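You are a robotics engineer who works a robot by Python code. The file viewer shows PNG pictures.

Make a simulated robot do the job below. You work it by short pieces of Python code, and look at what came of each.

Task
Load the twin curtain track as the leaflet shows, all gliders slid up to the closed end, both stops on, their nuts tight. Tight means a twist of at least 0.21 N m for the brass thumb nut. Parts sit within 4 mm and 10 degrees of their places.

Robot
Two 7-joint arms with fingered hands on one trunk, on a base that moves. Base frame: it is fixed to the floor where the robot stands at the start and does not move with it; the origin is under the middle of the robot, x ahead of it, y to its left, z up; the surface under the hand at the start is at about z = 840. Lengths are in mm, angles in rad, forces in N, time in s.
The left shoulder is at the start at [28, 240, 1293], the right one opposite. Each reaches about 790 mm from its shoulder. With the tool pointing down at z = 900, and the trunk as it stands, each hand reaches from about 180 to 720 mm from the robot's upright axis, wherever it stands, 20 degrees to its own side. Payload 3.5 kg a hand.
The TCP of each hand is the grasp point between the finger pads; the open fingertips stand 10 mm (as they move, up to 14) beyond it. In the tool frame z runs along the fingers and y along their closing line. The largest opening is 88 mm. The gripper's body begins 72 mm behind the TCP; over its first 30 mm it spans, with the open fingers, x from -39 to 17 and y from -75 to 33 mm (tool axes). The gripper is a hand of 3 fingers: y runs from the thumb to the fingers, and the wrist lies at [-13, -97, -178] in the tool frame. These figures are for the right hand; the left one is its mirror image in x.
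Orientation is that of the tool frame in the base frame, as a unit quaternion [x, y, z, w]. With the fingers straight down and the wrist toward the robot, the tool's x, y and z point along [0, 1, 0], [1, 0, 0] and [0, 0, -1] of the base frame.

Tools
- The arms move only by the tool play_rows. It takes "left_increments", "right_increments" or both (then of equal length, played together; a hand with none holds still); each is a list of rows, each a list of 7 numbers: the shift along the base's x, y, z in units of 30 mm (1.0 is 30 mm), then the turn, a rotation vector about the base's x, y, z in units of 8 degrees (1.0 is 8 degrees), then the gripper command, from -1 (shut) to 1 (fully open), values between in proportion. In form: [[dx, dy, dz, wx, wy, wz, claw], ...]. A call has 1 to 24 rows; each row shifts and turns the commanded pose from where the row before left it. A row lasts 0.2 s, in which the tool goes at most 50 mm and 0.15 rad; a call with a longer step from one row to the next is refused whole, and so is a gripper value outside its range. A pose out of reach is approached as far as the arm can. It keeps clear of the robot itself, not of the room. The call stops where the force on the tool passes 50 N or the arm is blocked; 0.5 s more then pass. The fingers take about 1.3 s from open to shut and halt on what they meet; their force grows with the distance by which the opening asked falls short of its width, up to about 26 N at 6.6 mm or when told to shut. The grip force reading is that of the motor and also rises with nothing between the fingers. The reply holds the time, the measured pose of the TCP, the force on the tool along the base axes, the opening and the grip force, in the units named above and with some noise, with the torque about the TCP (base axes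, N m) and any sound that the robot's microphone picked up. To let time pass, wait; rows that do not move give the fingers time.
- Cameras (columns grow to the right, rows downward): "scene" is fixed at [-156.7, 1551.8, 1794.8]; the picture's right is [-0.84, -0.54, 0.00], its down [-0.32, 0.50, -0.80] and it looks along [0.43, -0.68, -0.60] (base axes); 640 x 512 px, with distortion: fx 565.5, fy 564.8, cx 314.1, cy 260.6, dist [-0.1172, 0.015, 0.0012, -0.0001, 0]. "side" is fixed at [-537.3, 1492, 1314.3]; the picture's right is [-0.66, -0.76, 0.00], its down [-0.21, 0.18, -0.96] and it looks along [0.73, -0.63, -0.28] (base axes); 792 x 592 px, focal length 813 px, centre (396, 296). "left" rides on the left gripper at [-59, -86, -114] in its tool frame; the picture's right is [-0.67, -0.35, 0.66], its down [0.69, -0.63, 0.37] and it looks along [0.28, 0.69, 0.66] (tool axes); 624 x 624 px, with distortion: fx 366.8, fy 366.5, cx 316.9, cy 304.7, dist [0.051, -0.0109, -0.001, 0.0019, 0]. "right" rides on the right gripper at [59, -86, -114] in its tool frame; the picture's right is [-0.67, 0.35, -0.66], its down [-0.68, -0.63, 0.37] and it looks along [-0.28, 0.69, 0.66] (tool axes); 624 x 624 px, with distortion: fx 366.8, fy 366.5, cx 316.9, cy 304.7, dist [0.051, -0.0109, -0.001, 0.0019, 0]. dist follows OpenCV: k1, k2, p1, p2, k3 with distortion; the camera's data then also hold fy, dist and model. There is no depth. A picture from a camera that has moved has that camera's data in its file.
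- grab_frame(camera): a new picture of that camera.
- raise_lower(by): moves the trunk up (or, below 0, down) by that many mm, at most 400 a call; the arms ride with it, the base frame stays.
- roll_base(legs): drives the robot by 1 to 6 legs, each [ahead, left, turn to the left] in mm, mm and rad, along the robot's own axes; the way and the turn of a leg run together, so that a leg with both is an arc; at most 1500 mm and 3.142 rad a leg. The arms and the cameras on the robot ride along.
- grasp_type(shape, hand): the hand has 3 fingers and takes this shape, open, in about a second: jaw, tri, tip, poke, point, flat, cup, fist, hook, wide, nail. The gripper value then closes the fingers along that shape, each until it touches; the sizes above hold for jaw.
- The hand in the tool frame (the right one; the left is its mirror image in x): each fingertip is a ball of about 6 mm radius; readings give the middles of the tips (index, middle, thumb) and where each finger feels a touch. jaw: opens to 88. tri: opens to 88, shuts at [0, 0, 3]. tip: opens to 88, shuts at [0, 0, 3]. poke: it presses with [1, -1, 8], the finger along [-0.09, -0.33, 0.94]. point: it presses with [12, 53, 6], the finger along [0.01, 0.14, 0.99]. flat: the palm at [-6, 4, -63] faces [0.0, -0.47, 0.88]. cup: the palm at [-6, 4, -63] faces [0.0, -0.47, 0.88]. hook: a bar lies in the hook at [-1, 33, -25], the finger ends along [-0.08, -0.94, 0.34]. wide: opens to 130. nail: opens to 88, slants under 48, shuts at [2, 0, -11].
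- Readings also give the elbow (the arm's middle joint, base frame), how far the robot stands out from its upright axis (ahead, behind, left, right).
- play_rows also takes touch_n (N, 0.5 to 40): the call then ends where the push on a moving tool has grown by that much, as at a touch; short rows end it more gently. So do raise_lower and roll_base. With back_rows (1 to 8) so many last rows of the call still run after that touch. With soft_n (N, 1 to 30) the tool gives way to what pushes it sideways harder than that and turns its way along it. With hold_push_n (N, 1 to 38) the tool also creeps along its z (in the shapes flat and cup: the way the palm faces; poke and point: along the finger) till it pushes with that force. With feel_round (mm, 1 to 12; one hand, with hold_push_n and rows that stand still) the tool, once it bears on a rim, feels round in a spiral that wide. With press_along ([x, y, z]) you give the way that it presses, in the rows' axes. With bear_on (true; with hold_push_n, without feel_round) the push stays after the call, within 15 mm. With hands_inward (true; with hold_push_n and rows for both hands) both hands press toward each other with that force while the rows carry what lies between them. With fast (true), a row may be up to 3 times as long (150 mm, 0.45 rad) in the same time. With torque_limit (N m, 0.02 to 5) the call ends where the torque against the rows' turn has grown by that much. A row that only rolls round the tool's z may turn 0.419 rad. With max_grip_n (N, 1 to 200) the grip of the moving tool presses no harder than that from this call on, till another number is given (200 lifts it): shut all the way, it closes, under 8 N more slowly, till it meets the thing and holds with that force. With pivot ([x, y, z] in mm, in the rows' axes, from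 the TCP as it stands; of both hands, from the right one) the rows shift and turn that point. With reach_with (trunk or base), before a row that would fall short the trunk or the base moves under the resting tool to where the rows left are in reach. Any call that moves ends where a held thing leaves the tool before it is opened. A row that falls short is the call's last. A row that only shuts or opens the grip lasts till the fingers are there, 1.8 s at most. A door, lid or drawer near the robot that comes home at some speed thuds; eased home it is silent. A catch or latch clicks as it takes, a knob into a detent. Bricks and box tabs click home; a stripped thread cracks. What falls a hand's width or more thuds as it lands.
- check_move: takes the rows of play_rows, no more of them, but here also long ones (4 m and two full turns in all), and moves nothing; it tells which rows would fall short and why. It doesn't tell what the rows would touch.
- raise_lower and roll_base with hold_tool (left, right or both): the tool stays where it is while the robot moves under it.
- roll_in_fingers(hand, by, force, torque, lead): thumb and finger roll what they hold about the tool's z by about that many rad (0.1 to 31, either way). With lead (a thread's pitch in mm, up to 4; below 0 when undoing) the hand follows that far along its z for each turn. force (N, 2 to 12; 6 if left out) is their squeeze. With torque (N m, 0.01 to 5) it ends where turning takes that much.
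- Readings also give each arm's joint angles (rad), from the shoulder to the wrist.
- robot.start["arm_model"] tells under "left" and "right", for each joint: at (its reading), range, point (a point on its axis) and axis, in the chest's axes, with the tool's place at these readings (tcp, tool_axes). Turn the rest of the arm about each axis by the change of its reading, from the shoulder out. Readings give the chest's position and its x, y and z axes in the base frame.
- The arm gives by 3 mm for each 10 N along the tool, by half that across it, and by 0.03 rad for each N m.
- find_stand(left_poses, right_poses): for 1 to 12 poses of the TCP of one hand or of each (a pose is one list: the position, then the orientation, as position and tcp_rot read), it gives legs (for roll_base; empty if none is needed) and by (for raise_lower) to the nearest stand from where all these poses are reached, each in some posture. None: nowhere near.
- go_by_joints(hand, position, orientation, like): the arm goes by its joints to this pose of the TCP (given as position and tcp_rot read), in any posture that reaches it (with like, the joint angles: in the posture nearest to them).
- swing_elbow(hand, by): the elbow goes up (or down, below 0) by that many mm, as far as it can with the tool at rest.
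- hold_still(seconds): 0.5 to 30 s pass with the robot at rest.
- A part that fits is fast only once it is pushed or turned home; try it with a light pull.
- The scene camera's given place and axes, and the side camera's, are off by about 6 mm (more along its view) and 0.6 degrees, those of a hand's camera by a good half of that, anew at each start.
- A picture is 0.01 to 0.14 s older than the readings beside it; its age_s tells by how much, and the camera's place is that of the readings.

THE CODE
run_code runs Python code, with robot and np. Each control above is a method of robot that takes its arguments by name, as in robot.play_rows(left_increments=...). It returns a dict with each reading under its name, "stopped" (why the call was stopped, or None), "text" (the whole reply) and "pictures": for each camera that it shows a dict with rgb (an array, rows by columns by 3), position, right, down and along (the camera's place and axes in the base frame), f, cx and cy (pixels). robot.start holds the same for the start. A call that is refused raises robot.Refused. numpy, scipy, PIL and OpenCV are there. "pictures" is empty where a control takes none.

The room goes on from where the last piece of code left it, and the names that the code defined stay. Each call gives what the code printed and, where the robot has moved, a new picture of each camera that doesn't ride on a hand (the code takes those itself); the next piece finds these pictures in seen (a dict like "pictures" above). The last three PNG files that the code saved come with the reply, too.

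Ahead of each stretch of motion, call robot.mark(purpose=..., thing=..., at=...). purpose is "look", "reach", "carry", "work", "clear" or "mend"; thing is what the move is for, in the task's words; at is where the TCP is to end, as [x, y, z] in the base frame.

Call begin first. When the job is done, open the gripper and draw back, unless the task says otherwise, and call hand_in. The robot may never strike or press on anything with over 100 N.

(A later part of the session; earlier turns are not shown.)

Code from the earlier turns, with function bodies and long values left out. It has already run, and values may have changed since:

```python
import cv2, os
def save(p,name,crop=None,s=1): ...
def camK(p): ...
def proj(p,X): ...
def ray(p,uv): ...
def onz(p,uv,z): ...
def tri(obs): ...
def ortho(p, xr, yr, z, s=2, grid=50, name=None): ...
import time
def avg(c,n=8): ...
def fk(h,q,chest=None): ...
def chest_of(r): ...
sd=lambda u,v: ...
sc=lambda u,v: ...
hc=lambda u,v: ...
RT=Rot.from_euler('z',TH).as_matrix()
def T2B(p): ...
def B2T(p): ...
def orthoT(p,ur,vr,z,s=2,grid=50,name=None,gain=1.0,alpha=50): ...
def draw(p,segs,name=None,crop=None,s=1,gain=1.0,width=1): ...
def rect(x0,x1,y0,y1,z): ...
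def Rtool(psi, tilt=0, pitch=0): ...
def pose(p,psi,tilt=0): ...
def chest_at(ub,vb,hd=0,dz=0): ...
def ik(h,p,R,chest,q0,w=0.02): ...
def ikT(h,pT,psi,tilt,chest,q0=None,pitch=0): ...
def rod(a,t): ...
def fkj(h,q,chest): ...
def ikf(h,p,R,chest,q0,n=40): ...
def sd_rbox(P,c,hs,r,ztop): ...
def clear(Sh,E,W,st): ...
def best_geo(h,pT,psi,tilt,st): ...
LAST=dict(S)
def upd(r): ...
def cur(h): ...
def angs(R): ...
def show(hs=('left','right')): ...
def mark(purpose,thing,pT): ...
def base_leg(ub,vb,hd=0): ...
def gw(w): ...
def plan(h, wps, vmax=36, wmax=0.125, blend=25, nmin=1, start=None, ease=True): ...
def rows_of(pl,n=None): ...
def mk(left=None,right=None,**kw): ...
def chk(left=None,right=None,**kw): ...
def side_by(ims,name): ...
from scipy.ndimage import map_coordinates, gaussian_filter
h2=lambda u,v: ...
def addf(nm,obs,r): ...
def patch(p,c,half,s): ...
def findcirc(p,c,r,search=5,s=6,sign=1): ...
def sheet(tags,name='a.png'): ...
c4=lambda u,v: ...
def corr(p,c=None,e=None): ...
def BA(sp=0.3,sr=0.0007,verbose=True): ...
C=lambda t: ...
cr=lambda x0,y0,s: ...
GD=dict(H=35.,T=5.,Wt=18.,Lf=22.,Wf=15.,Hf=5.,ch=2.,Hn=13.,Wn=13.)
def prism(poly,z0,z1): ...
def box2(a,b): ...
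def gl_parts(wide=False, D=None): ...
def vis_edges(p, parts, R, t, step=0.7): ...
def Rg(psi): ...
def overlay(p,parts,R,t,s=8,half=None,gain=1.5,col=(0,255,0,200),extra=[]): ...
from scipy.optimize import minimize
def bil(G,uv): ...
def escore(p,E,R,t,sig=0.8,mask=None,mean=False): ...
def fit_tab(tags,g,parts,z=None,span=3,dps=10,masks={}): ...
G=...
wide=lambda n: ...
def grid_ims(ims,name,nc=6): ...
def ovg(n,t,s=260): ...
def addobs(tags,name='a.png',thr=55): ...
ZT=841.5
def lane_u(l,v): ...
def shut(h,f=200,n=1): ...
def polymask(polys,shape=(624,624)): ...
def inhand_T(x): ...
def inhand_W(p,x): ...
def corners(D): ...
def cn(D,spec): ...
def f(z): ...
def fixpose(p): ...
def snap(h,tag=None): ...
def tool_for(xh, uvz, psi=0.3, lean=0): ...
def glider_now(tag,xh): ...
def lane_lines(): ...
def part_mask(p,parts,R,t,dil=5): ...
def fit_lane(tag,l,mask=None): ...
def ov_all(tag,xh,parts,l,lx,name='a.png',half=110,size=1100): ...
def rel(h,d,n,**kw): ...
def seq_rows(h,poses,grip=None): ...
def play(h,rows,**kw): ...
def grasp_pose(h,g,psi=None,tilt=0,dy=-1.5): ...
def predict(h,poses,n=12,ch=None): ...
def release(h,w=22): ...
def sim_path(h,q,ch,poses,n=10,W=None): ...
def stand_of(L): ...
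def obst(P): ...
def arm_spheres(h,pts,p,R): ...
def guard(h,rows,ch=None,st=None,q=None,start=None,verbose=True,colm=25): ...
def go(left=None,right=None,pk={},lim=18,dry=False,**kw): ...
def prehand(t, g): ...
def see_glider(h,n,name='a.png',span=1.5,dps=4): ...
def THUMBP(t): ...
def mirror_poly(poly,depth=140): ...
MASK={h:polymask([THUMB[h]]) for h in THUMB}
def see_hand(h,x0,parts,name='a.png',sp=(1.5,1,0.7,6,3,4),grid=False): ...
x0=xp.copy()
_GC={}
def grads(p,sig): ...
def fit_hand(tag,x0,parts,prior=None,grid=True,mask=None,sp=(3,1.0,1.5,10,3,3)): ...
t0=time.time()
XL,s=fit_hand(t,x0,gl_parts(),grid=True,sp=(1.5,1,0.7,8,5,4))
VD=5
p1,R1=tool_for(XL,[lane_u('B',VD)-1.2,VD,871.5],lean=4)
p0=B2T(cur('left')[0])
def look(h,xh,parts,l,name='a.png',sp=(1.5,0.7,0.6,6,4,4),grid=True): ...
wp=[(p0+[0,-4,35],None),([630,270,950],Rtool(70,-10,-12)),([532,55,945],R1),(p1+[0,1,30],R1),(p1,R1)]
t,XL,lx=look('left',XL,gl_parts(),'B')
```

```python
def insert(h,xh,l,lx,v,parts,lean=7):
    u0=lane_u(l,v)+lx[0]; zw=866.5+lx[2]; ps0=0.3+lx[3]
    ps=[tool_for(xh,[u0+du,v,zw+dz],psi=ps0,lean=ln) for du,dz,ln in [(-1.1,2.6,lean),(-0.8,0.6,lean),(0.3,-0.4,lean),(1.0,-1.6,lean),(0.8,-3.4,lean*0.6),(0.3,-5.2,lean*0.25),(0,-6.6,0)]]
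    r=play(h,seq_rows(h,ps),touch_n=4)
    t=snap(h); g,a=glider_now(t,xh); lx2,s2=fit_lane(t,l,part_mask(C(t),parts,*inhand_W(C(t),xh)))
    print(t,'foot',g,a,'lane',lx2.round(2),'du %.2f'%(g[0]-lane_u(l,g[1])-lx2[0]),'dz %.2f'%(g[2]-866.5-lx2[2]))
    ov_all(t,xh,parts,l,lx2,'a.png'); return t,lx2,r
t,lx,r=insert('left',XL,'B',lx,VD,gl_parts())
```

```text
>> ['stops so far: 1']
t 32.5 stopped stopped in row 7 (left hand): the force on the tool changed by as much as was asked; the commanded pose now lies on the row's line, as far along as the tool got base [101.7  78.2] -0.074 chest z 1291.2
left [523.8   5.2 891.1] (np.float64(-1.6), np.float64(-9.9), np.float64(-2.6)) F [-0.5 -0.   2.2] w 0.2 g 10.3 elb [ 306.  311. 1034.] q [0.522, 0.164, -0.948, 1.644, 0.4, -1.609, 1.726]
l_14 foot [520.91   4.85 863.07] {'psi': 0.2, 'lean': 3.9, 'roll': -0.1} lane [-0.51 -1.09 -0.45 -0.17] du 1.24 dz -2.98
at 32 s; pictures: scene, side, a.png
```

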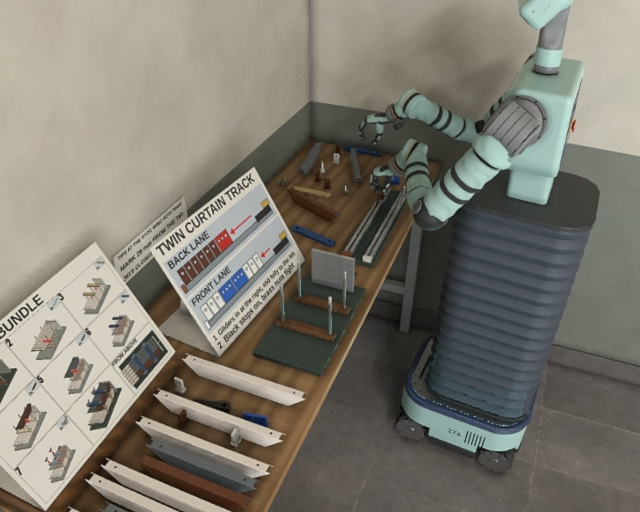

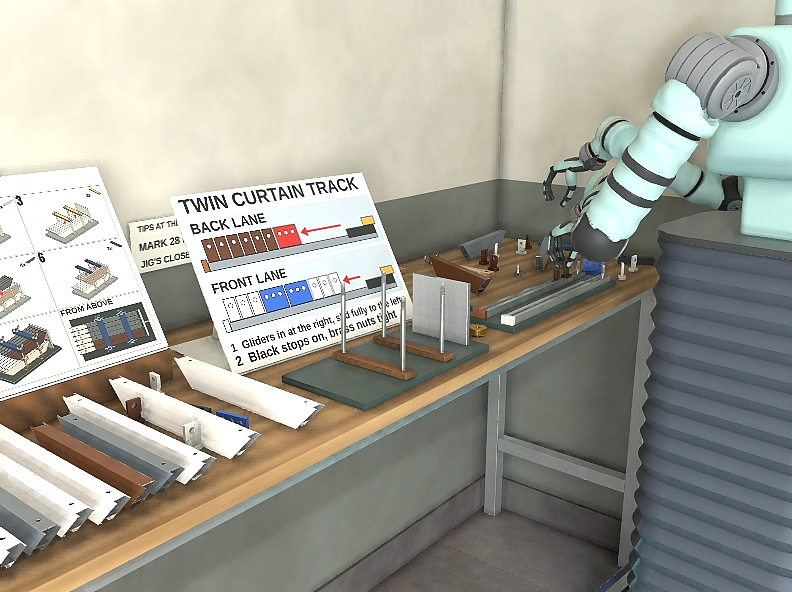

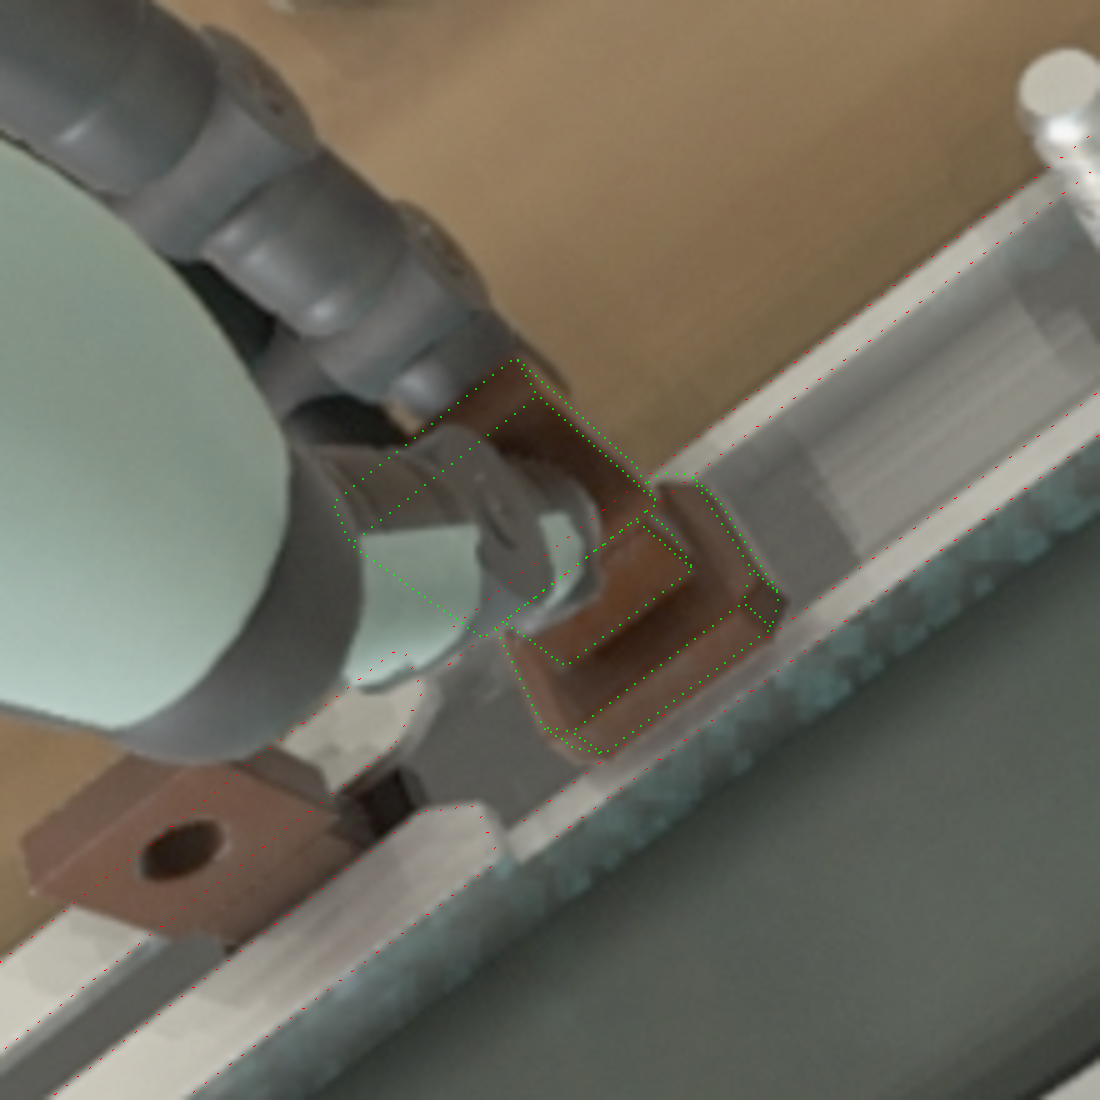

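```python
orthoT(C(t),(500,545),(-25,35),866.5+lx[2],20,5,'a.png',1.8,alpha=25)
x,s=fit_hand(t,XL,gl_parts(),grid=True,sp=(1.5,2,2,6,4,4)); print(x.round(1),s,glider_now(t,x)); print(LAST['left_touch'],LAST['left_fingertips'])
for dd in (-6,-4,-2,0,2):
    v=C('l_13')['R'].T@(C('l_13')['tcp']-C('l_13')['position']); v/=np.linalg.norm(v); x0=XL.copy(); x0[:3]+=dd*v
    x,s=fit_hand('l_13',x0,gl_parts(),grid=False,sp=(0.3,0.3,0.3,30,30,30)); print(dd,x.round(1),round(s,3),glider_now('l_13',x))
```

```text
[ 0.6 -1.7  1.9  8.   9.9 -2.8] 4.467579457420653 (array([520.07,   5.06, 863.24]), {'psi': 0.5, 'lean': 5.8, 'roll': -0.1})
[[-3.5, 1.6, 2.8], [10.9, 1.5, 1.5], [0.3, -4.2, 3.5]] [[-4.4, 4.7, 3.1], [9.9, 5.1, 3.7], [0.0, -6.9, 1.9]]
-6 [-1.4 -4.9 -2.4  3.8 10.3 -1.9] 4.415 (array([516.12,   1.95, 876.47]), {'psi': -0.7, 'lean': -1.1, 'roll': 0.8})
-4 [-0.8 -3.9 -1.   4.7 10.1 -2.1] 4.451 (array([516.84,   2.12, 875.08]), {'psi': -0.6, 'lean': -0.1, 'roll': 1.0})
-2 [-0.2 -2.8  0.5  5.5 10.  -1.9] 4.453 (array([517.75,   2.33, 873.57]), {'psi': -0.8, 'lean': 0.6, 'roll': 1.1})
0 [ 0.5 -1.7  2.1  6.3  9.7 -2.1] 4.454 (array([518.63,   2.48, 872.  ]), {'psi': -0.8, 'lean': 1.4, 'roll': 1.4})
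2 [ 1.1 -0.6  3.6  7.3  9.4 -2.1] 4.438 (array([519.44,   2.69, 870.5 ]), {'psi': -0.9, 'lean': 2.4, 'roll': 1.6})
at 32 s; pictures: a.png
```

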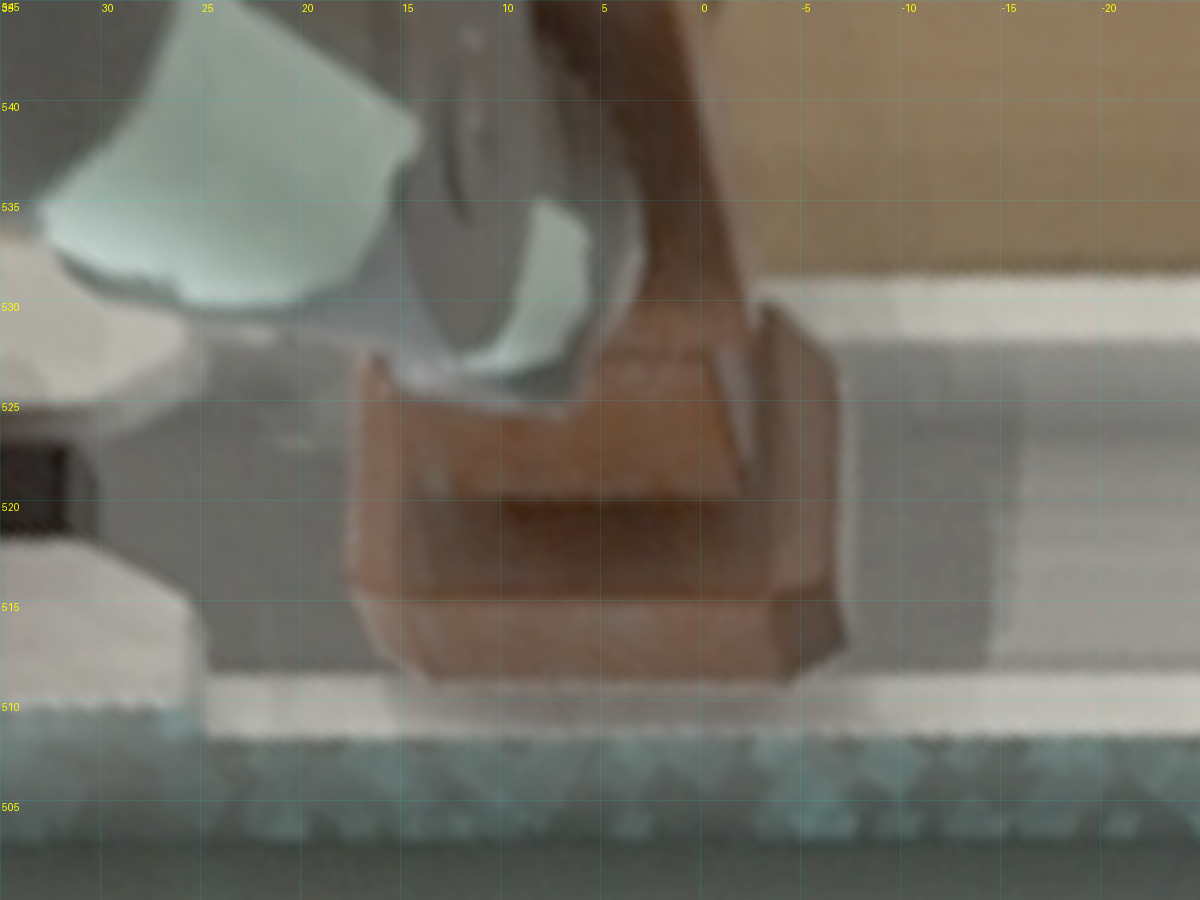

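```python
x,s=fit_hand(t,[-0.3,-3.2,-0.1,7,10,-2.8],gl_parts(),grid=False,sp=(0.5,0.2,0.2,10,10,10)); print(x.round(1),glider_now(t,x)); XL=x
def insert2(h,xh,l,lx,v,parts,path):
    u0=lane_u(l,v)+lx[0]; zw=866.5+lx[2]; ps0=0.3+lx[3]
    ps=[tool_for(xh,[u0+du,v,zw+dz],psi=ps0,lean=ln) for du,dz,ln in path]
    r=play(h,seq_rows(h,ps),touch_n=4)
    t=snap(h); g,a=glider_now(t,xh); lx2,s2=fit_lane(t,l,part_mask(C(t),parts,*inhand_W(C(t),xh)))
    print(t,'foot',g,a,'lane',lx2.round(2),'du %.2f'%(g[0]-lane_u(l,g[1])-lx2[0]),'dz %.2f'%(g[2]-866.5-lx2[2]))
    ov_all(t,xh,parts,l,lx2,'a.png'); return t,lx2,r
t,lx,r=insert2('left',XL,'B',lx,VD,gl_parts(),[(0.3,0.2,5),(1.1,-0.3,5),(1.0,-1.8,4),(0.6,-3.4,3),(0.3,-5.2,1.5),(0,-6.6,0)])
```

```text
[-0.2 -3.1 -0.1  7.  10.  -2.4] (array([519.05,   4.67, 865.29]), {'psi': 0.1, 'lean': 4.8, 'roll': -0.2})
>> ['stops so far: 1']
t 34.2 stopped None base [101.7  78.2] -0.074 chest z 1291.2
left [522.3   4.9 886.3] (np.float64(-1.7), np.float64(-10.1), np.float64(-7.3)) F [0.1 0.1 0.1] w 0.2 g 10.6 elb [ 298.  318. 1032.] q [0.501, 0.178, -1.002, 1.649, 0.272, -1.552, 1.766]
l_15 foot [518.92   5.59 859.95] {'psi': 0.1, 'lean': -0.1, 'roll': 0.1} lane [-1.35  0.28 -0.17 -0.17] du 0.10 dz -6.38
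at 34 s; pictures: scene, side, a.png
```

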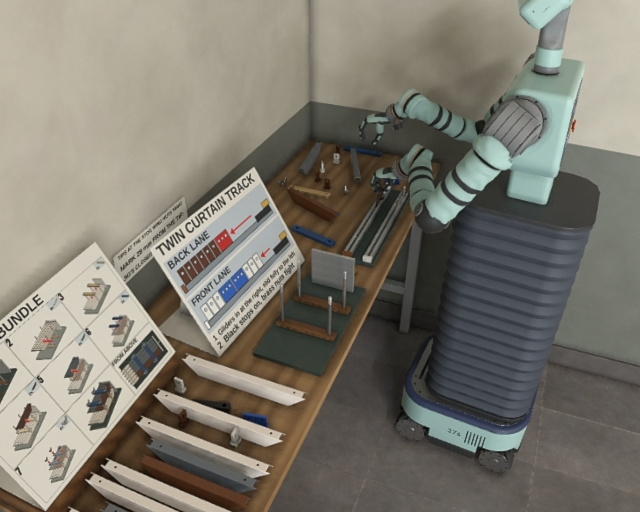

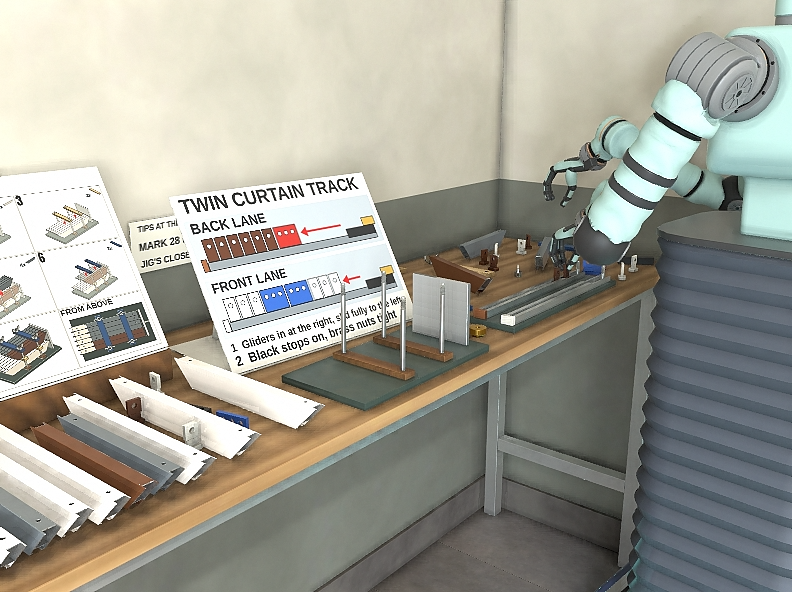

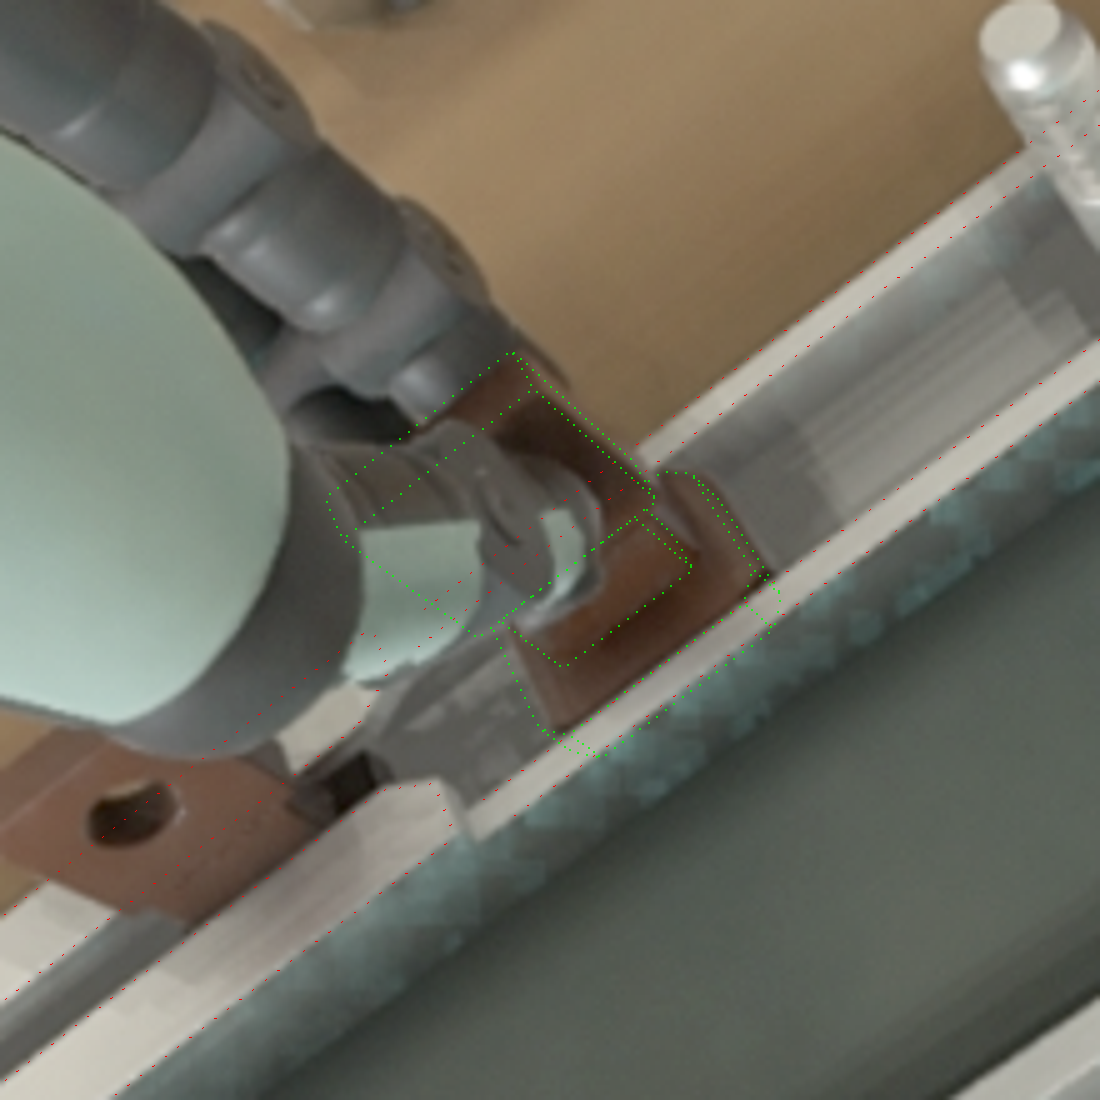

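```python
def slide(h,xh,l,lx,t,vto,thing,touch=5,name='a.png'):
    g,a=glider_now(t,xh); d=np.array([lane_u(l,vto)+lx[0]-g[0],vto-g[1],866.5+lx[2]-6.9-g[2]])
    mark('work',thing,B2T(cur(h)[0])+d); n=int(np.ceil(d[1]/5))
    rows=[list(map(float,np.r_[T2B([(d[0]+0.0052*d[1])*(i<2)/2-0.0052*d[1]/n,d[1]/n,d[2]*(i<2)/2])/30,0,0,0,-1])) for i in range(n)]
    for i in range(0,n,24):
        r=play(h,rows[i:i+24],touch_n=touch)
        if r['stopped']: break
    t=snap(h); print(t,glider_now(t,xh)); draw(C(t),[],name,(130,220,510,600),3,1.5); return t,r
t,r=slide('left',XL,'B',lx,t,43,'brown gliders')
```

```text
>> ['stops so far: 1']
t 36.2 stopped None base [101.7  78.2] -0.074 chest z 1291.1
left [522.1  44.1 886.7] (np.float64(-1.7), np.float64(-10.1), np.float64(-7.3)) F [0.8 0.2 0.4] w 0.2 g 10.0 elb [ 295.  355. 1032.] q [0.464, 0.291, -0.988, 1.752, 0.3, -1.532, 1.749]
l_16 (array([519.8 ,  44.06, 860.02]), {'psi': 0.1, 'lean': -0.2, 'roll': 0.1})
at 36 s; pictures: scene, side, a.png
```

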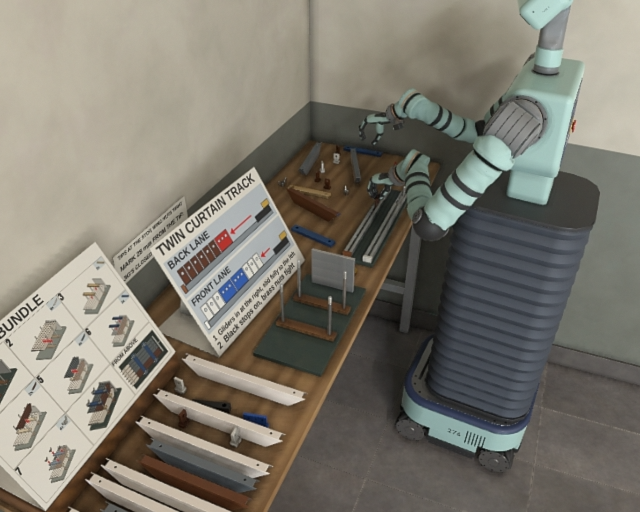

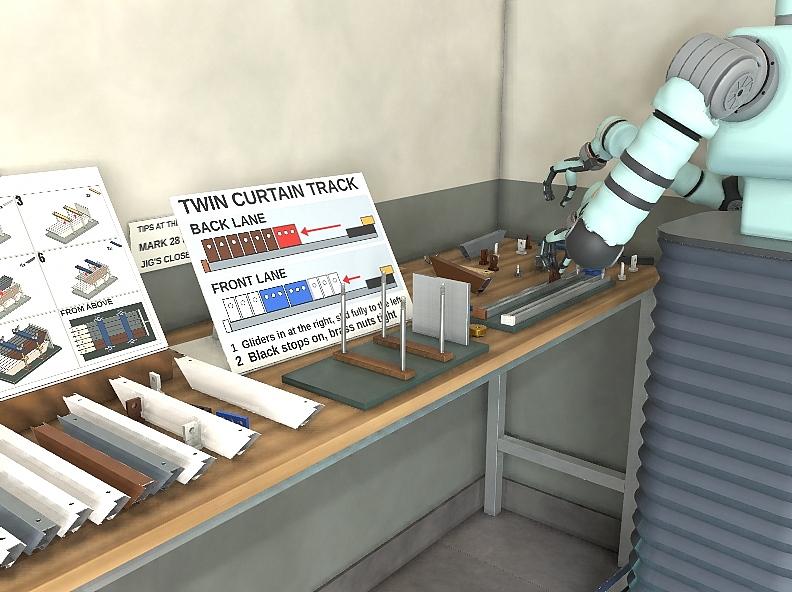

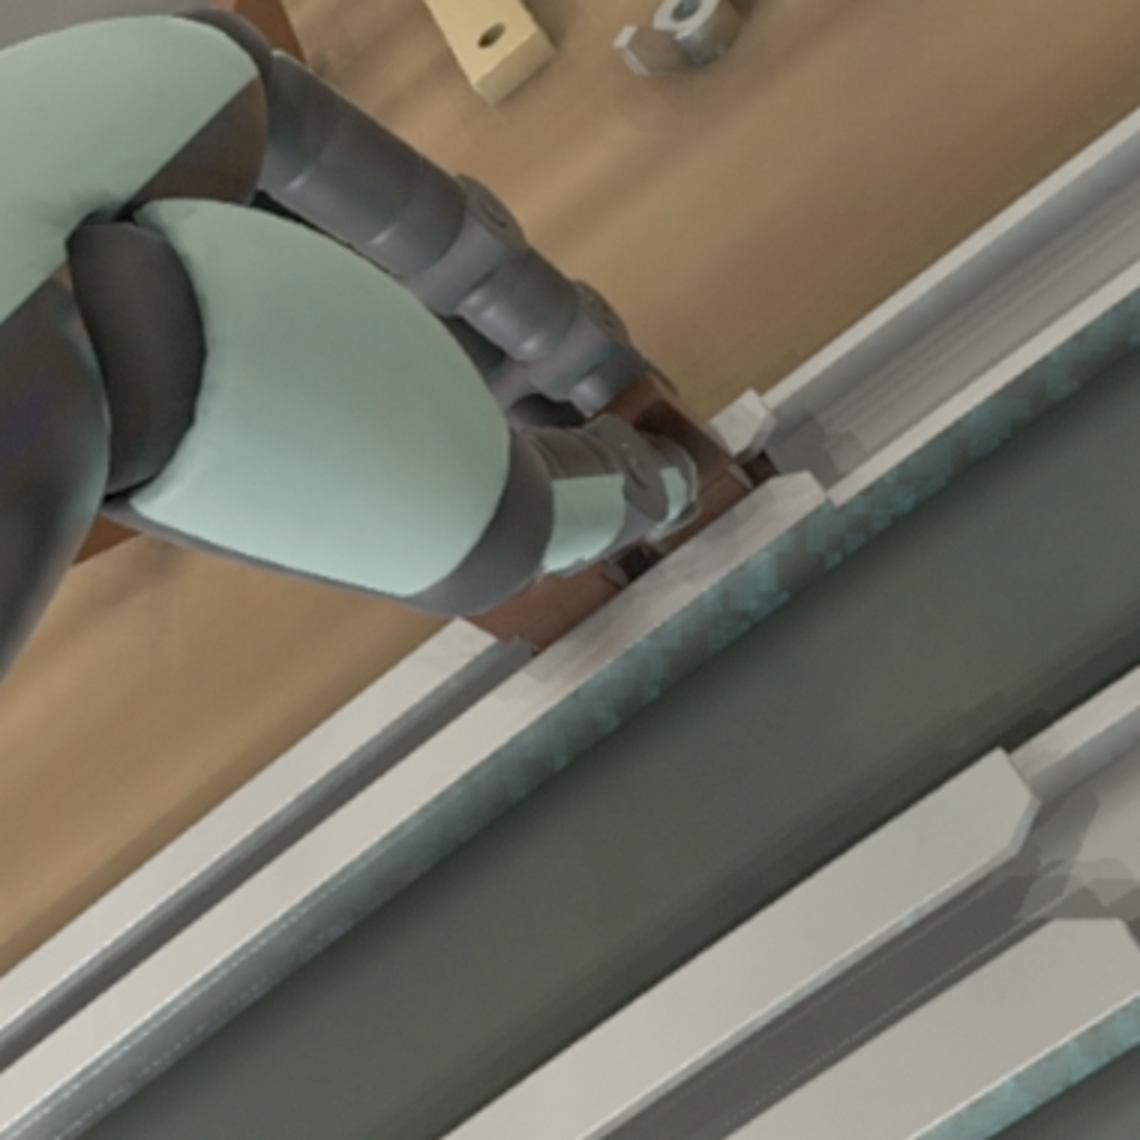

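```python
PITCH=-11
def pocket_pose(h,l,v,z,tilt=0):
    return tool_for([-1.6 if h=='right' else 1.6,-3.3,2,-PITCH,-tilt,0],[lane_u(l,v),v,z])
def sim_seq(h,st,legs,q0=None,start=None,verbose=True):
    ch=chest_at(*st); q=np.array(LAST[h+'_joint angles']) if q0 is None else q0; start=fkj(h,q,ch)[:2]; W={}; E=0
    for nm,wp in legs:
        rows=rows_of(plan(h,wp,start=start,vmax=60,wmax=0.25,blend=10,ease=False))[0]
        w,e,q,start,_=guard(h,rows,ch,st,q,start,verbose=False); E=max(E,e)
        for k,v in w.items(): W[k]=min(W.get(k,999),v)
        if verbose: print('  ',nm,'err %.1f'%e,{k:int(v) for k,v in w.items() if v<70},B2T(fkj(h,q,ch)[2][3]).round(),q.round(2))
    return E,{k:int(v) for k,v in W.items() if v<100},q
def pick_place(h,n,l,psi=None,tilt=0,v=5,vto=43):
    p,R=grasp_pose(h,G[n],psi,tilt); pp,Rp=pocket_pose(h,l,v,860,tilt)
    return [(n,[(p+[0,0,65],R),(p,R)]),(n+'>'+l,[(p+[0,0,65],R),(pp+[0,0,50],Rp),(pp,Rp),(pp+[0,vto-v,0],Rp),(pp+[0,vto-v,45],Rp)])]
legs=pick_place('right','B3','B')+pick_place('right','B2','B')+pick_place('right','B4','B',G['B4'][2]-180,20)+pick_place('right','W1','F')+pick_place('right','W2','F',-90,20)
t0=time.time()
for st in [(180,150,0,-80),(170,190,0.1,-80),(180,190,0,-60),(200,200,0,-80),(200,170,0,-50)]:
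    print(st); print(sim_seq('right',st,legs)[:2],time.time()-t0)
```

```text
(180, 150, 0, -80)
   B3 err 0.0 {'bench': 35} [ 388. -180.  984.] [ 0.55  0.41 -0.4   1.49  0.47 -1.3   1.01]
   B3>B err 0.2 {'bench': 37, 'col': 26} [ 251. -149.  918.] [ 0.1   0.27 -0.67  2.45  0.41 -2.09  1.36]
   B2 err 0.0 {'wall': 25, 'bench': 47} [ 443. -206. 1055.] [ 0.81  0.58 -0.54  0.98  2.11 -1.54 -0.91]
   B2>B err 0.0 {'wall': 3, 'bench': 66, 'col': 42} [ 275. -175.  930.] [ 0.18  0.37 -0.73  2.45  0.5  -2.15  1.52]
   B4 err 33.1 {'wall': 65, 'back': 22, 'bench': 20, 'col': 39} [ 504. -111. 1119.] [ 1.17  0.22  0.8   0.21 -0.72 -1.85  2.99]
   B4>B err 20.8 {'wall': 66, 'back': 22, 'bench': 41, 'col': -65} [153.  82. 965.] [-0.34 -0.58 -0.16  2.47  0.45 -1.66  0.23]
   W1 err 0.2 {'bench': 23, 'col': -67} [ 394. -130.  975.] [ 0.58  0.18  0.33  1.29  0.88 -1.37 -0.25]
   W1>F err 33.5 {'bench': 22, 'col': -31} [ 75.  56. 974.] [-0.63 -0.4  -0.68  2.5  -0.23 -1.42  0.31]
   W2 err 0.3 {'bench': 38, 'col': -61} [ 422.   -3. 1010.] [ 0.82 -0.25  0.8   1.17 -0.95 -1.36  1.89]
   W2>F err 32.2 {'bench': 45, 'col': -71} [ 87.  46. 963.] [-0.57 -0.4  -0.34  2.5   0.41 -1.44  0.26]
(np.float64(33.531242892015925), {'wall': 3, 'back': 22, 'bench': 20, 'col': -71}) 5.613262891769409
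(170, 190, 0.1, -80)
   B3 err 0.0 {'bench': 24} [ 381. -165.  984.] [ 0.44  0.54 -0.26  1.55  0.54 -1.27  0.95]
   B3>B err 11.5 {'bench': 44, 'col': -68} [159.  74. 938.] [-0.27 -0.4  -0.21  2.48  0.1  -1.65  0.32]
   B2 err 0.2 {'bench': 21, 'col': -68} [ 440. -109. 1009.] [ 0.67  0.36  0.28  1.02  1.75 -2.13 -0.75]
   B2>B err 18.3 {'bench': 23, 'col': 26} [208. -77. 910.] [-0.1   0.14 -0.38  2.49  0.35 -1.93  1.01]
   B4 err 29.9 {'wall': 65, 'back': 22, 'bench': 16, 'col': 25} [ 508.  -77. 1100.] [ 1.07  0.32  0.87  0.36 -0.75 -1.81  2.85]
   B4>B err 17.4 {'wall': 66, 'back': 22, 'bench': 18, 'col': 16} [162.  25. 921.] [-0.25 -0.25  0.05  2.49  0.73 -1.72  0.51]
   W1 err 0.0 {'bench': 34, 'col': 44} [ 390. -150.  982.] [ 0.47  0.45  0.24  1.28  1.09 -1.28 -0.2 ]
   W1>F err 70.2 {'bench': 36, 'col': 25} [ 243. -191.  947.] [-0.    0.59 -0.87  2.45  0.13 -1.93  1.67]
   W2 err 44.9 {'bench': 33, 'col': 67} [ 415. -134.  995.] [ 0.56  0.45 -0.12  1.23  0.25 -1.96  2.5 ]
   W2>F err 52.5 {'bench': 33, 'col': -21} [ 93. -66. 933.] [-0.48  0.06 -0.07  2.49  0.77 -1.3   0.52]
(np.float64(70.17893360019092), {'wall': 65, 'back': 22, 'bench': 16, 'col': -68}) 8.820635795593262
(180, 190, 0, -60)
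   B3 err 0.0 {'bench': 47} [ 377. -160. 1006.] [ 0.51  0.48 -0.38  1.44  0.5  -1.18  0.93]
   B3>B err 0.0 {'bench': 65, 'col': 43} [ 214. -136.  941.] [-0.02  0.35 -0.55  2.46  0.39 -1.88  1.2 ]
   B2 err 0.0 {'wall': 47, 'bench': 47} [ 442. -172. 1078.] [ 0.81  0.6  -0.53  0.86  2.18 -1.58 -1.03]
   B2>B err 0.1 {'wall': 25, 'bench': 66, 'col': 50} [ 235. -165.  953.] [ 0.05  0.45 -0.61  2.46  0.44 -1.91  1.35]
   B4 err 42.2 {'wall': 65, 'back': 22, 'bench': 38, 'col': 43} [ 495.  -86. 1120.] [ 1.09  0.26  0.71  0.29 -0.66 -1.75  2.89]
   B4>B err 28.5 {'wall': 66, 'back': 22, 'bench': 38, 'col': 40} [ 184. -182.  960.] [-0.12  0.5  -0.38  2.46  0.59 -1.45  1.19]
   W1 err 0.0 {'wall': 57, 'bench': 47} [ 386. -216. 1051.] [ 0.58  0.7  -0.38  1.17  1.3  -0.87 -0.11]
   W1>F err 41.5 {'wall': 44, 'bench': 68, 'col': 16} [ 144. -104.  939.] [-0.23  0.25 -0.64  2.51  0.11 -1.77  1.07]
   W2 err 0.3 {'bench': 38, 'col': 20} [ 411.  -64. 1005.] [ 0.65  0.11  0.23  1.09 -0.33 -1.64  2.18]
   W2>F err 34.2 {'bench': 37, 'col': -50} [ 97.  76. 974.] [-0.52 -0.4  -0.04  2.47  0.75 -1.48  0.1 ]
(np.float64(42.156737153216696), {'wall': 25, 'back': 22, 'bench': 37, 'col': -50}) 11.509964227676392
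(200, 200, 0, -80)
   B3 err 0.0 {'bench': 27} [ 381. -162.  981.] [ 0.45  0.5  -0.32  1.58  0.55 -1.28  0.94]
   B3>B err 13.5 {'bench': 41, 'col': -65} [159.  89. 943.] [-0.35 -0.4  -0.31  2.5   0.11 -1.63  0.26]
   B2 err 0.3 {'bench': 34, 'col': -70} [ 466.  -22. 1019.] [ 0.85 -0.01  0.89  1.07  1.36 -2.59 -0.73]
   B2>B err 25.3 {'bench': 13, 'col': -7} [224. -87. 912.] [-0.05  0.21 -0.49  2.47  0.37 -1.95  1.08]
   B4 err 30.0 {'wall': 65, 'back': 22, 'bench': 13, 'col': 26} [ 505.  -68. 1078.] [ 1.02  0.21  0.7   0.51 -0.59 -1.87  2.81]
   B4>B err 17.3 {'wall': 66, 'back': 22, 'bench': 12, 'col': 25} [166. -47. 913.] [-0.25  0.05 -0.12  2.5   0.75 -1.63  0.73]
   W1 err 0.0 {'bench': 34, 'col': 50} [ 390. -149.  980.] [ 0.48  0.42  0.16  1.31  1.11 -1.29 -0.19]
   W1>F err 71.1 {'bench': 35, 'col': 25} [ 259. -185.  949.] [ 0.09  0.59 -1.    2.47  0.2  -2.06  1.74]
   W2 err 43.0 {'bench': 11, 'col': 42} [413. -67. 972.] [ 0.57  0.15  0.19  1.26 -0.21 -1.76  2.16]
   W2>F err 52.1 {'bench': 10, 'col': -49} [111.  85. 956.] [-0.54 -0.4   0.05  2.5   0.93 -1.54  0.06]
(np.float64(71.06569162882454), {'wall': 65, 'back': 22, 'bench': 10, 'col': -70}) 16.111815214157104
(200, 170, 0, -50)
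   B3 err 0.0 {'bench': 47} [ 383. -176. 1005.] [ 0.46  0.45 -0.41  1.52  0.44 -1.22  1.  ]
   B3>B err 0.3 {'bench': 61, 'col': 25} [ 237. -169.  956.] [-0.    0.4  -0.7   2.47  0.32 -1.91  1.36]
   B2 err 0.1 {'wall': 7, 'bench': 47} [ 451. -214. 1092.] [ 0.79  0.69 -0.76  1.02  2.27 -1.37 -1.05]
   B2>B err 0.1 {'wall': -9, 'bench': 66, 'col': 30} [ 264. -195.  969.] [ 0.09  0.5  -0.78  2.47  0.39 -1.97  1.52]
   B4 err 31.2 {'wall': 65, 'back': 22, 'bench': 38, 'col': 40} [ 506.  -97. 1109.] [ 1.02  0.22  0.48  0.39 -0.37 -1.89  2.96]
   B4>B err 16.7 {'wall': 60, 'back': 22, 'bench': 37, 'col': 26} [ 198. -208.  974.] [-0.14  0.53 -0.52  2.48  0.45 -1.43  1.3 ]
   W1 err 0.0 {'wall': 24, 'bench': 47} [ 394. -254. 1068.] [ 0.56  0.79 -0.54  1.29  1.24 -0.76  0.06]
   W1>F err 32.5 {'wall': 13, 'bench': 68, 'col': -4} [  58.   82. 1030.] [-0.82 -0.4  -0.6   2.51 -0.14 -1.17  0.1 ]
   W2 err 0.3 {'bench': 38, 'col': -64} [ 432.   23. 1033.] [ 0.79 -0.28  0.92  1.2  -1.06 -1.2   1.82]
   W2>F err 35.8 {'bench': 57, 'col': -70} [  76. -132.  981.] [-0.53  0.28 -0.42  2.47  0.33 -1.03  0.76]
(np.float64(35.78021059265627), {'wall': -9, 'back': 22, 'bench': 37, 'col': -70}) 19.448110818862915
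at 36 s; pictures: none, as the robot has not moved
```

```python
print(os.cpu_count())
def geo(h,pT,R,st,dmin=268,dmax=572):
    ub,vb,hd,dz=st; sg=1 if h=='left' else -1; c,s=np.cos(hd),np.sin(hd); Rz=np.array([[c,-s,0],[s,c,0],[0,0,1]])
    Sh=np.array([ub,vb,0])+Rz@np.array([30,240*sg,1294+dz]); R=RT.T@R
    W=np.array(pT)+R@np.array([13*sg,-97,-178]); hax=R@np.array([0,.622,.783]); d=np.linalg.norm(W-Sh)
    if d>dmax+30 or d<dmin-30: return -50,0
    dd=min(d,585); n=(W-Sh)/d; a=(303**2-288**2+dd*dd)/(2*dd); r=np.sqrt(303**2-a*a)
    dn=np.array([0,0,-1.]); dn-=n*(dn@n); dn/=np.linalg.norm(dn); out=np.cross(n,dn)*sg
    ph=np.radians(np.arange(-20,91,10))[:,None]; E=Sh+a*n+r*(np.cos(ph)*dn+np.sin(ph)*out)
    ts=np.linspace(0,1,7)[None,:,None]; P=np.concatenate([Sh+(E[:,None]-Sh)*(0.4+0.6*ts),E[:,None]+(W-E[:,None])*ts],1); rad=np.r_[np.full(7,50),np.linspace(50,42,7)]
    Pf=P.reshape(-1,3); col=sd_rbox((Pf-[ub,vb,0])@Rz,np.array([-18,0]),(185,168),70,1035+dz).reshape(len(ph),-1)-rad
    tab=np.hypot(np.maximum(402-P[...,0],0),np.maximum(P[...,2]-893,0))-rad; wall=P[...,1]+358-rad
    m=np.minimum(np.minimum(col+15,tab),wall).min(1); m[(W-E)@hax/288<np.cos(np.radians(116))]=-50
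    k=m.argmax(); return min(m[k],30+2*(dmax-d),30+2*(d-dmin)),int((m>25).sum())
def gp(h,g,psi,tilt,pitch):
    R=Rtool(psi,tilt,pitch); sx=-1.6 if h=='right' else 1.6
    return B2T(T2B([g[0],g[1],ZT+GD['H']-9])-R@np.array([sx,-1.5,2.5])),R
def opts(h,n,l,vs):
    o=[]
    for psi,tilt,pitch in vs:
        o.append(((psi,tilt,pitch),[gp(h,G[n],psi,tilt,pitch),pocket_pose(h,l,5,860,tilt),pocket_pose(h,l,43,860,tilt)]))
    return o
OP={'B3':opts('right','B3','B',[(-5,t,-11) for t in (-15,0,15)]),'B2':opts('right','B2','B',[(86,t,-11) for t in (-30,-15,0)]+[(-94,t,-11) for t in (0,15,30)]),
'B4':opts('right','B4','B',[(40,-30,0),(36,-22,3)]),'W1':opts('right','W1','F',[(23,t,-11) for t in (-15,0,15)]),'W2':opts('right','W2','F',[(-90,t,-11) for t in (0,15,30)]+[(90,-15,10)])}
res=[];t0=time.time()
for hd in (-0.3,-0.15,0,0.15,0.3):
  for ub in (130,155,180,200):
    if ub+(97*np.cos(hd)+98*abs(np.sin(hd))+70)>385: continue
    for vb in range(130,331,25):
      for dz in (0,-35,-70,-105,-140):
        st=(ub,vb,hd,dz); b={}
        for n,o in OP.items(): b[n]=max((min(geo('right',p,R,st)[0] for p,R in ps),k) for k,ps in o)
        res.append((st,b))
print(time.time()-t0)
for names in (list(OP),['B3','B2','B4'],['B3','B2','W1','W2'],['W1','W2']):
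    res.sort(key=lambda r:-min(r[1][n][0] for n in names)); print(names)
    for st,b in res[:6]: print('  ',st,{n:(int(b[n][0]),b[n][1]) for n in names})
```

```text
2
13.649915933609009
['B3', 'B2', 'B4', 'W1', 'W2']
   (130, 130, 0, -70) {'B3': (72, (-5, -15, -11)), 'B2': (76, (86, -30, -11)), 'B4': (38, (40, -30, 0)), 'W1': (58, (23, -15, -11)), 'W2': (40, (-90, 30, -11))}
   (130, 155, 0, -70) {'B3': (79, (-5, -15, -11)), 'B2': (76, (86, -30, -11)), 'B4': (38, (40, -30, 0)), 'W1': (53, (23, -15, -11)), 'W2': (39, (-90, 30, -11))}
   (130, 180, 0.3, 0) {'B3': (83, (-5, 15, -11)), 'B2': (77, (-94, 15, -11)), 'B4': (38, (40, -30, 0)), 'W1': (42, (23, 15, -11)), 'W2': (64, (-90, 30, -11))}
   (130, 155, 0.3, 0) {'B3': (75, (-5, 15, -11)), 'B2': (64, (-94, 30, -11)), 'B4': (38, (40, -30, 0)), 'W1': (35, (23, 15, -11)), 'W2': (64, (-90, 30, -11))}
   (155, 230, 0.3, 0) {'B3': (82, (-5, 15, -11)), 'B2': (82, (-94, 15, -11)), 'B4': (34, (36, -22, 3)), 'W1': (35, (23, 15, -11)), 'W2': (64, (-90, 30, -11))}
   (180, 280, 0.3, 0) {'B3': (76, (-5, 15, -11)), 'B2': (76, (-94, 15, -11)), 'B4': (34, (40, -30, 0)), 'W1': (34, (23, 15, -11)), 'W2': (64, (-90, 30, -11))}
['B3', 'B2', 'B4']
   (130, 130, 0, -70) {'B3': (72, (-5, -15, -11)), 'B2': (76, (86, -30, -11)), 'B4': (38, (40, -30, 0))}
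   (130, 155, 0, -70) {'B3': (79, (-5, -15, -11)), 'B2': (76, (86, -30, -11)), 'B4': (38, (40, -30, 0))}
   (130, 180, 0.3, 0) {'B3': (83, (-5, 15, -11)), 'B2': (77, (-94, 15, -11)), 'B4': (38, (40, -30, 0))}
   (130, 155, 0.3, 0) {'B3': (75, (-5, 15, -11)), 'B2': (64, (-94, 30, -11)), 'B4': (38, (40, -30, 0))}
   (130, 205, 0.3, 0) {'B3': (83, (-5, 15, -11)), 'B2': (83, (-94, 15, -11)), 'B4': (38, (40, -30, 0))}
   (155, 130, -0.15, -70) {'B3': (70, (-5, -15, -11)), 'B2': (68, (86, -30, -11)), 'B4': (38, (40, -30, 0))}
['B3', 'B2', 'W1', 'W2']
   (155, 305, 0.15, 0) {'B3': (91, (-5, 0, -11)), 'B2': (83, (-94, 15, -11)), 'W1': (46, (23, -15, -11)), 'W2': (50, (-90, 30, -11))}
   (155, 280, 0.15, 0) {'B3': (91, (-5, 0, -11)), 'B2': (83, (-94, 15, -11)), 'W1': (43, (23, -15, -11)), 'W2': (63, (-90, 30, -11))}
   (130, 180, 0.3, 0) {'B3': (83, (-5, 15, -11)), 'B2': (77, (-94, 15, -11)), 'W1': (42, (23, 15, -11)), 'W2': (64, (-90, 30, -11))}
   (155, 255, 0.15, 0) {'B3': (91, (-5, 0, -11)), 'B2': (83, (-94, 15, -11)), 'W1': (40, (23, 0, -11)), 'W2': (64, (-90, 30, -11))}
   (130, 130, 0, -70) {'B3': (72, (-5, -15, -11)), 'B2': (76, (86, -30, -11)), 'W1': (58, (23, -15, -11)), 'W2': (40, (-90, 30, -11))}
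   (180, 205, 0.15, 0) {'B3': (73, (-5, 15, -11)), 'B2': (73, (-94, 15, -11)), 'W1': (40, (23, 15, -11)), 'W2': (64, (-90, 30, -11))}
['W1', 'W2']
   (155, 305, 0.15, 0) {'W1': (46, (23, -15, -11)), 'W2': (50, (-90, 30, -11))}
   (155, 280, 0.15, 0) {'W1': (43, (23, -15, -11)), 'W2': (63, (-90, 30, -11))}
   (130, 180, 0.3, 0) {'W1': (42, (23, 15, -11)), 'W2': (64, (-90, 30, -11))}
   (155, 255, 0.15, 0) {'W1': (40, (23, 0, -11)), 'W2': (64, (-90, 30, -11))}
   (130, 130, 0, -70) {'W1': (58, (23, -15, -11)), 'W2': (40, (-90, 30, -11))}
   (180, 205, 0.15, 0) {'W1': (40, (23, 15, -11)), 'W2': (64, (-90, 30, -11))}
at 36 s; pictures: none, as the robot has not moved
```

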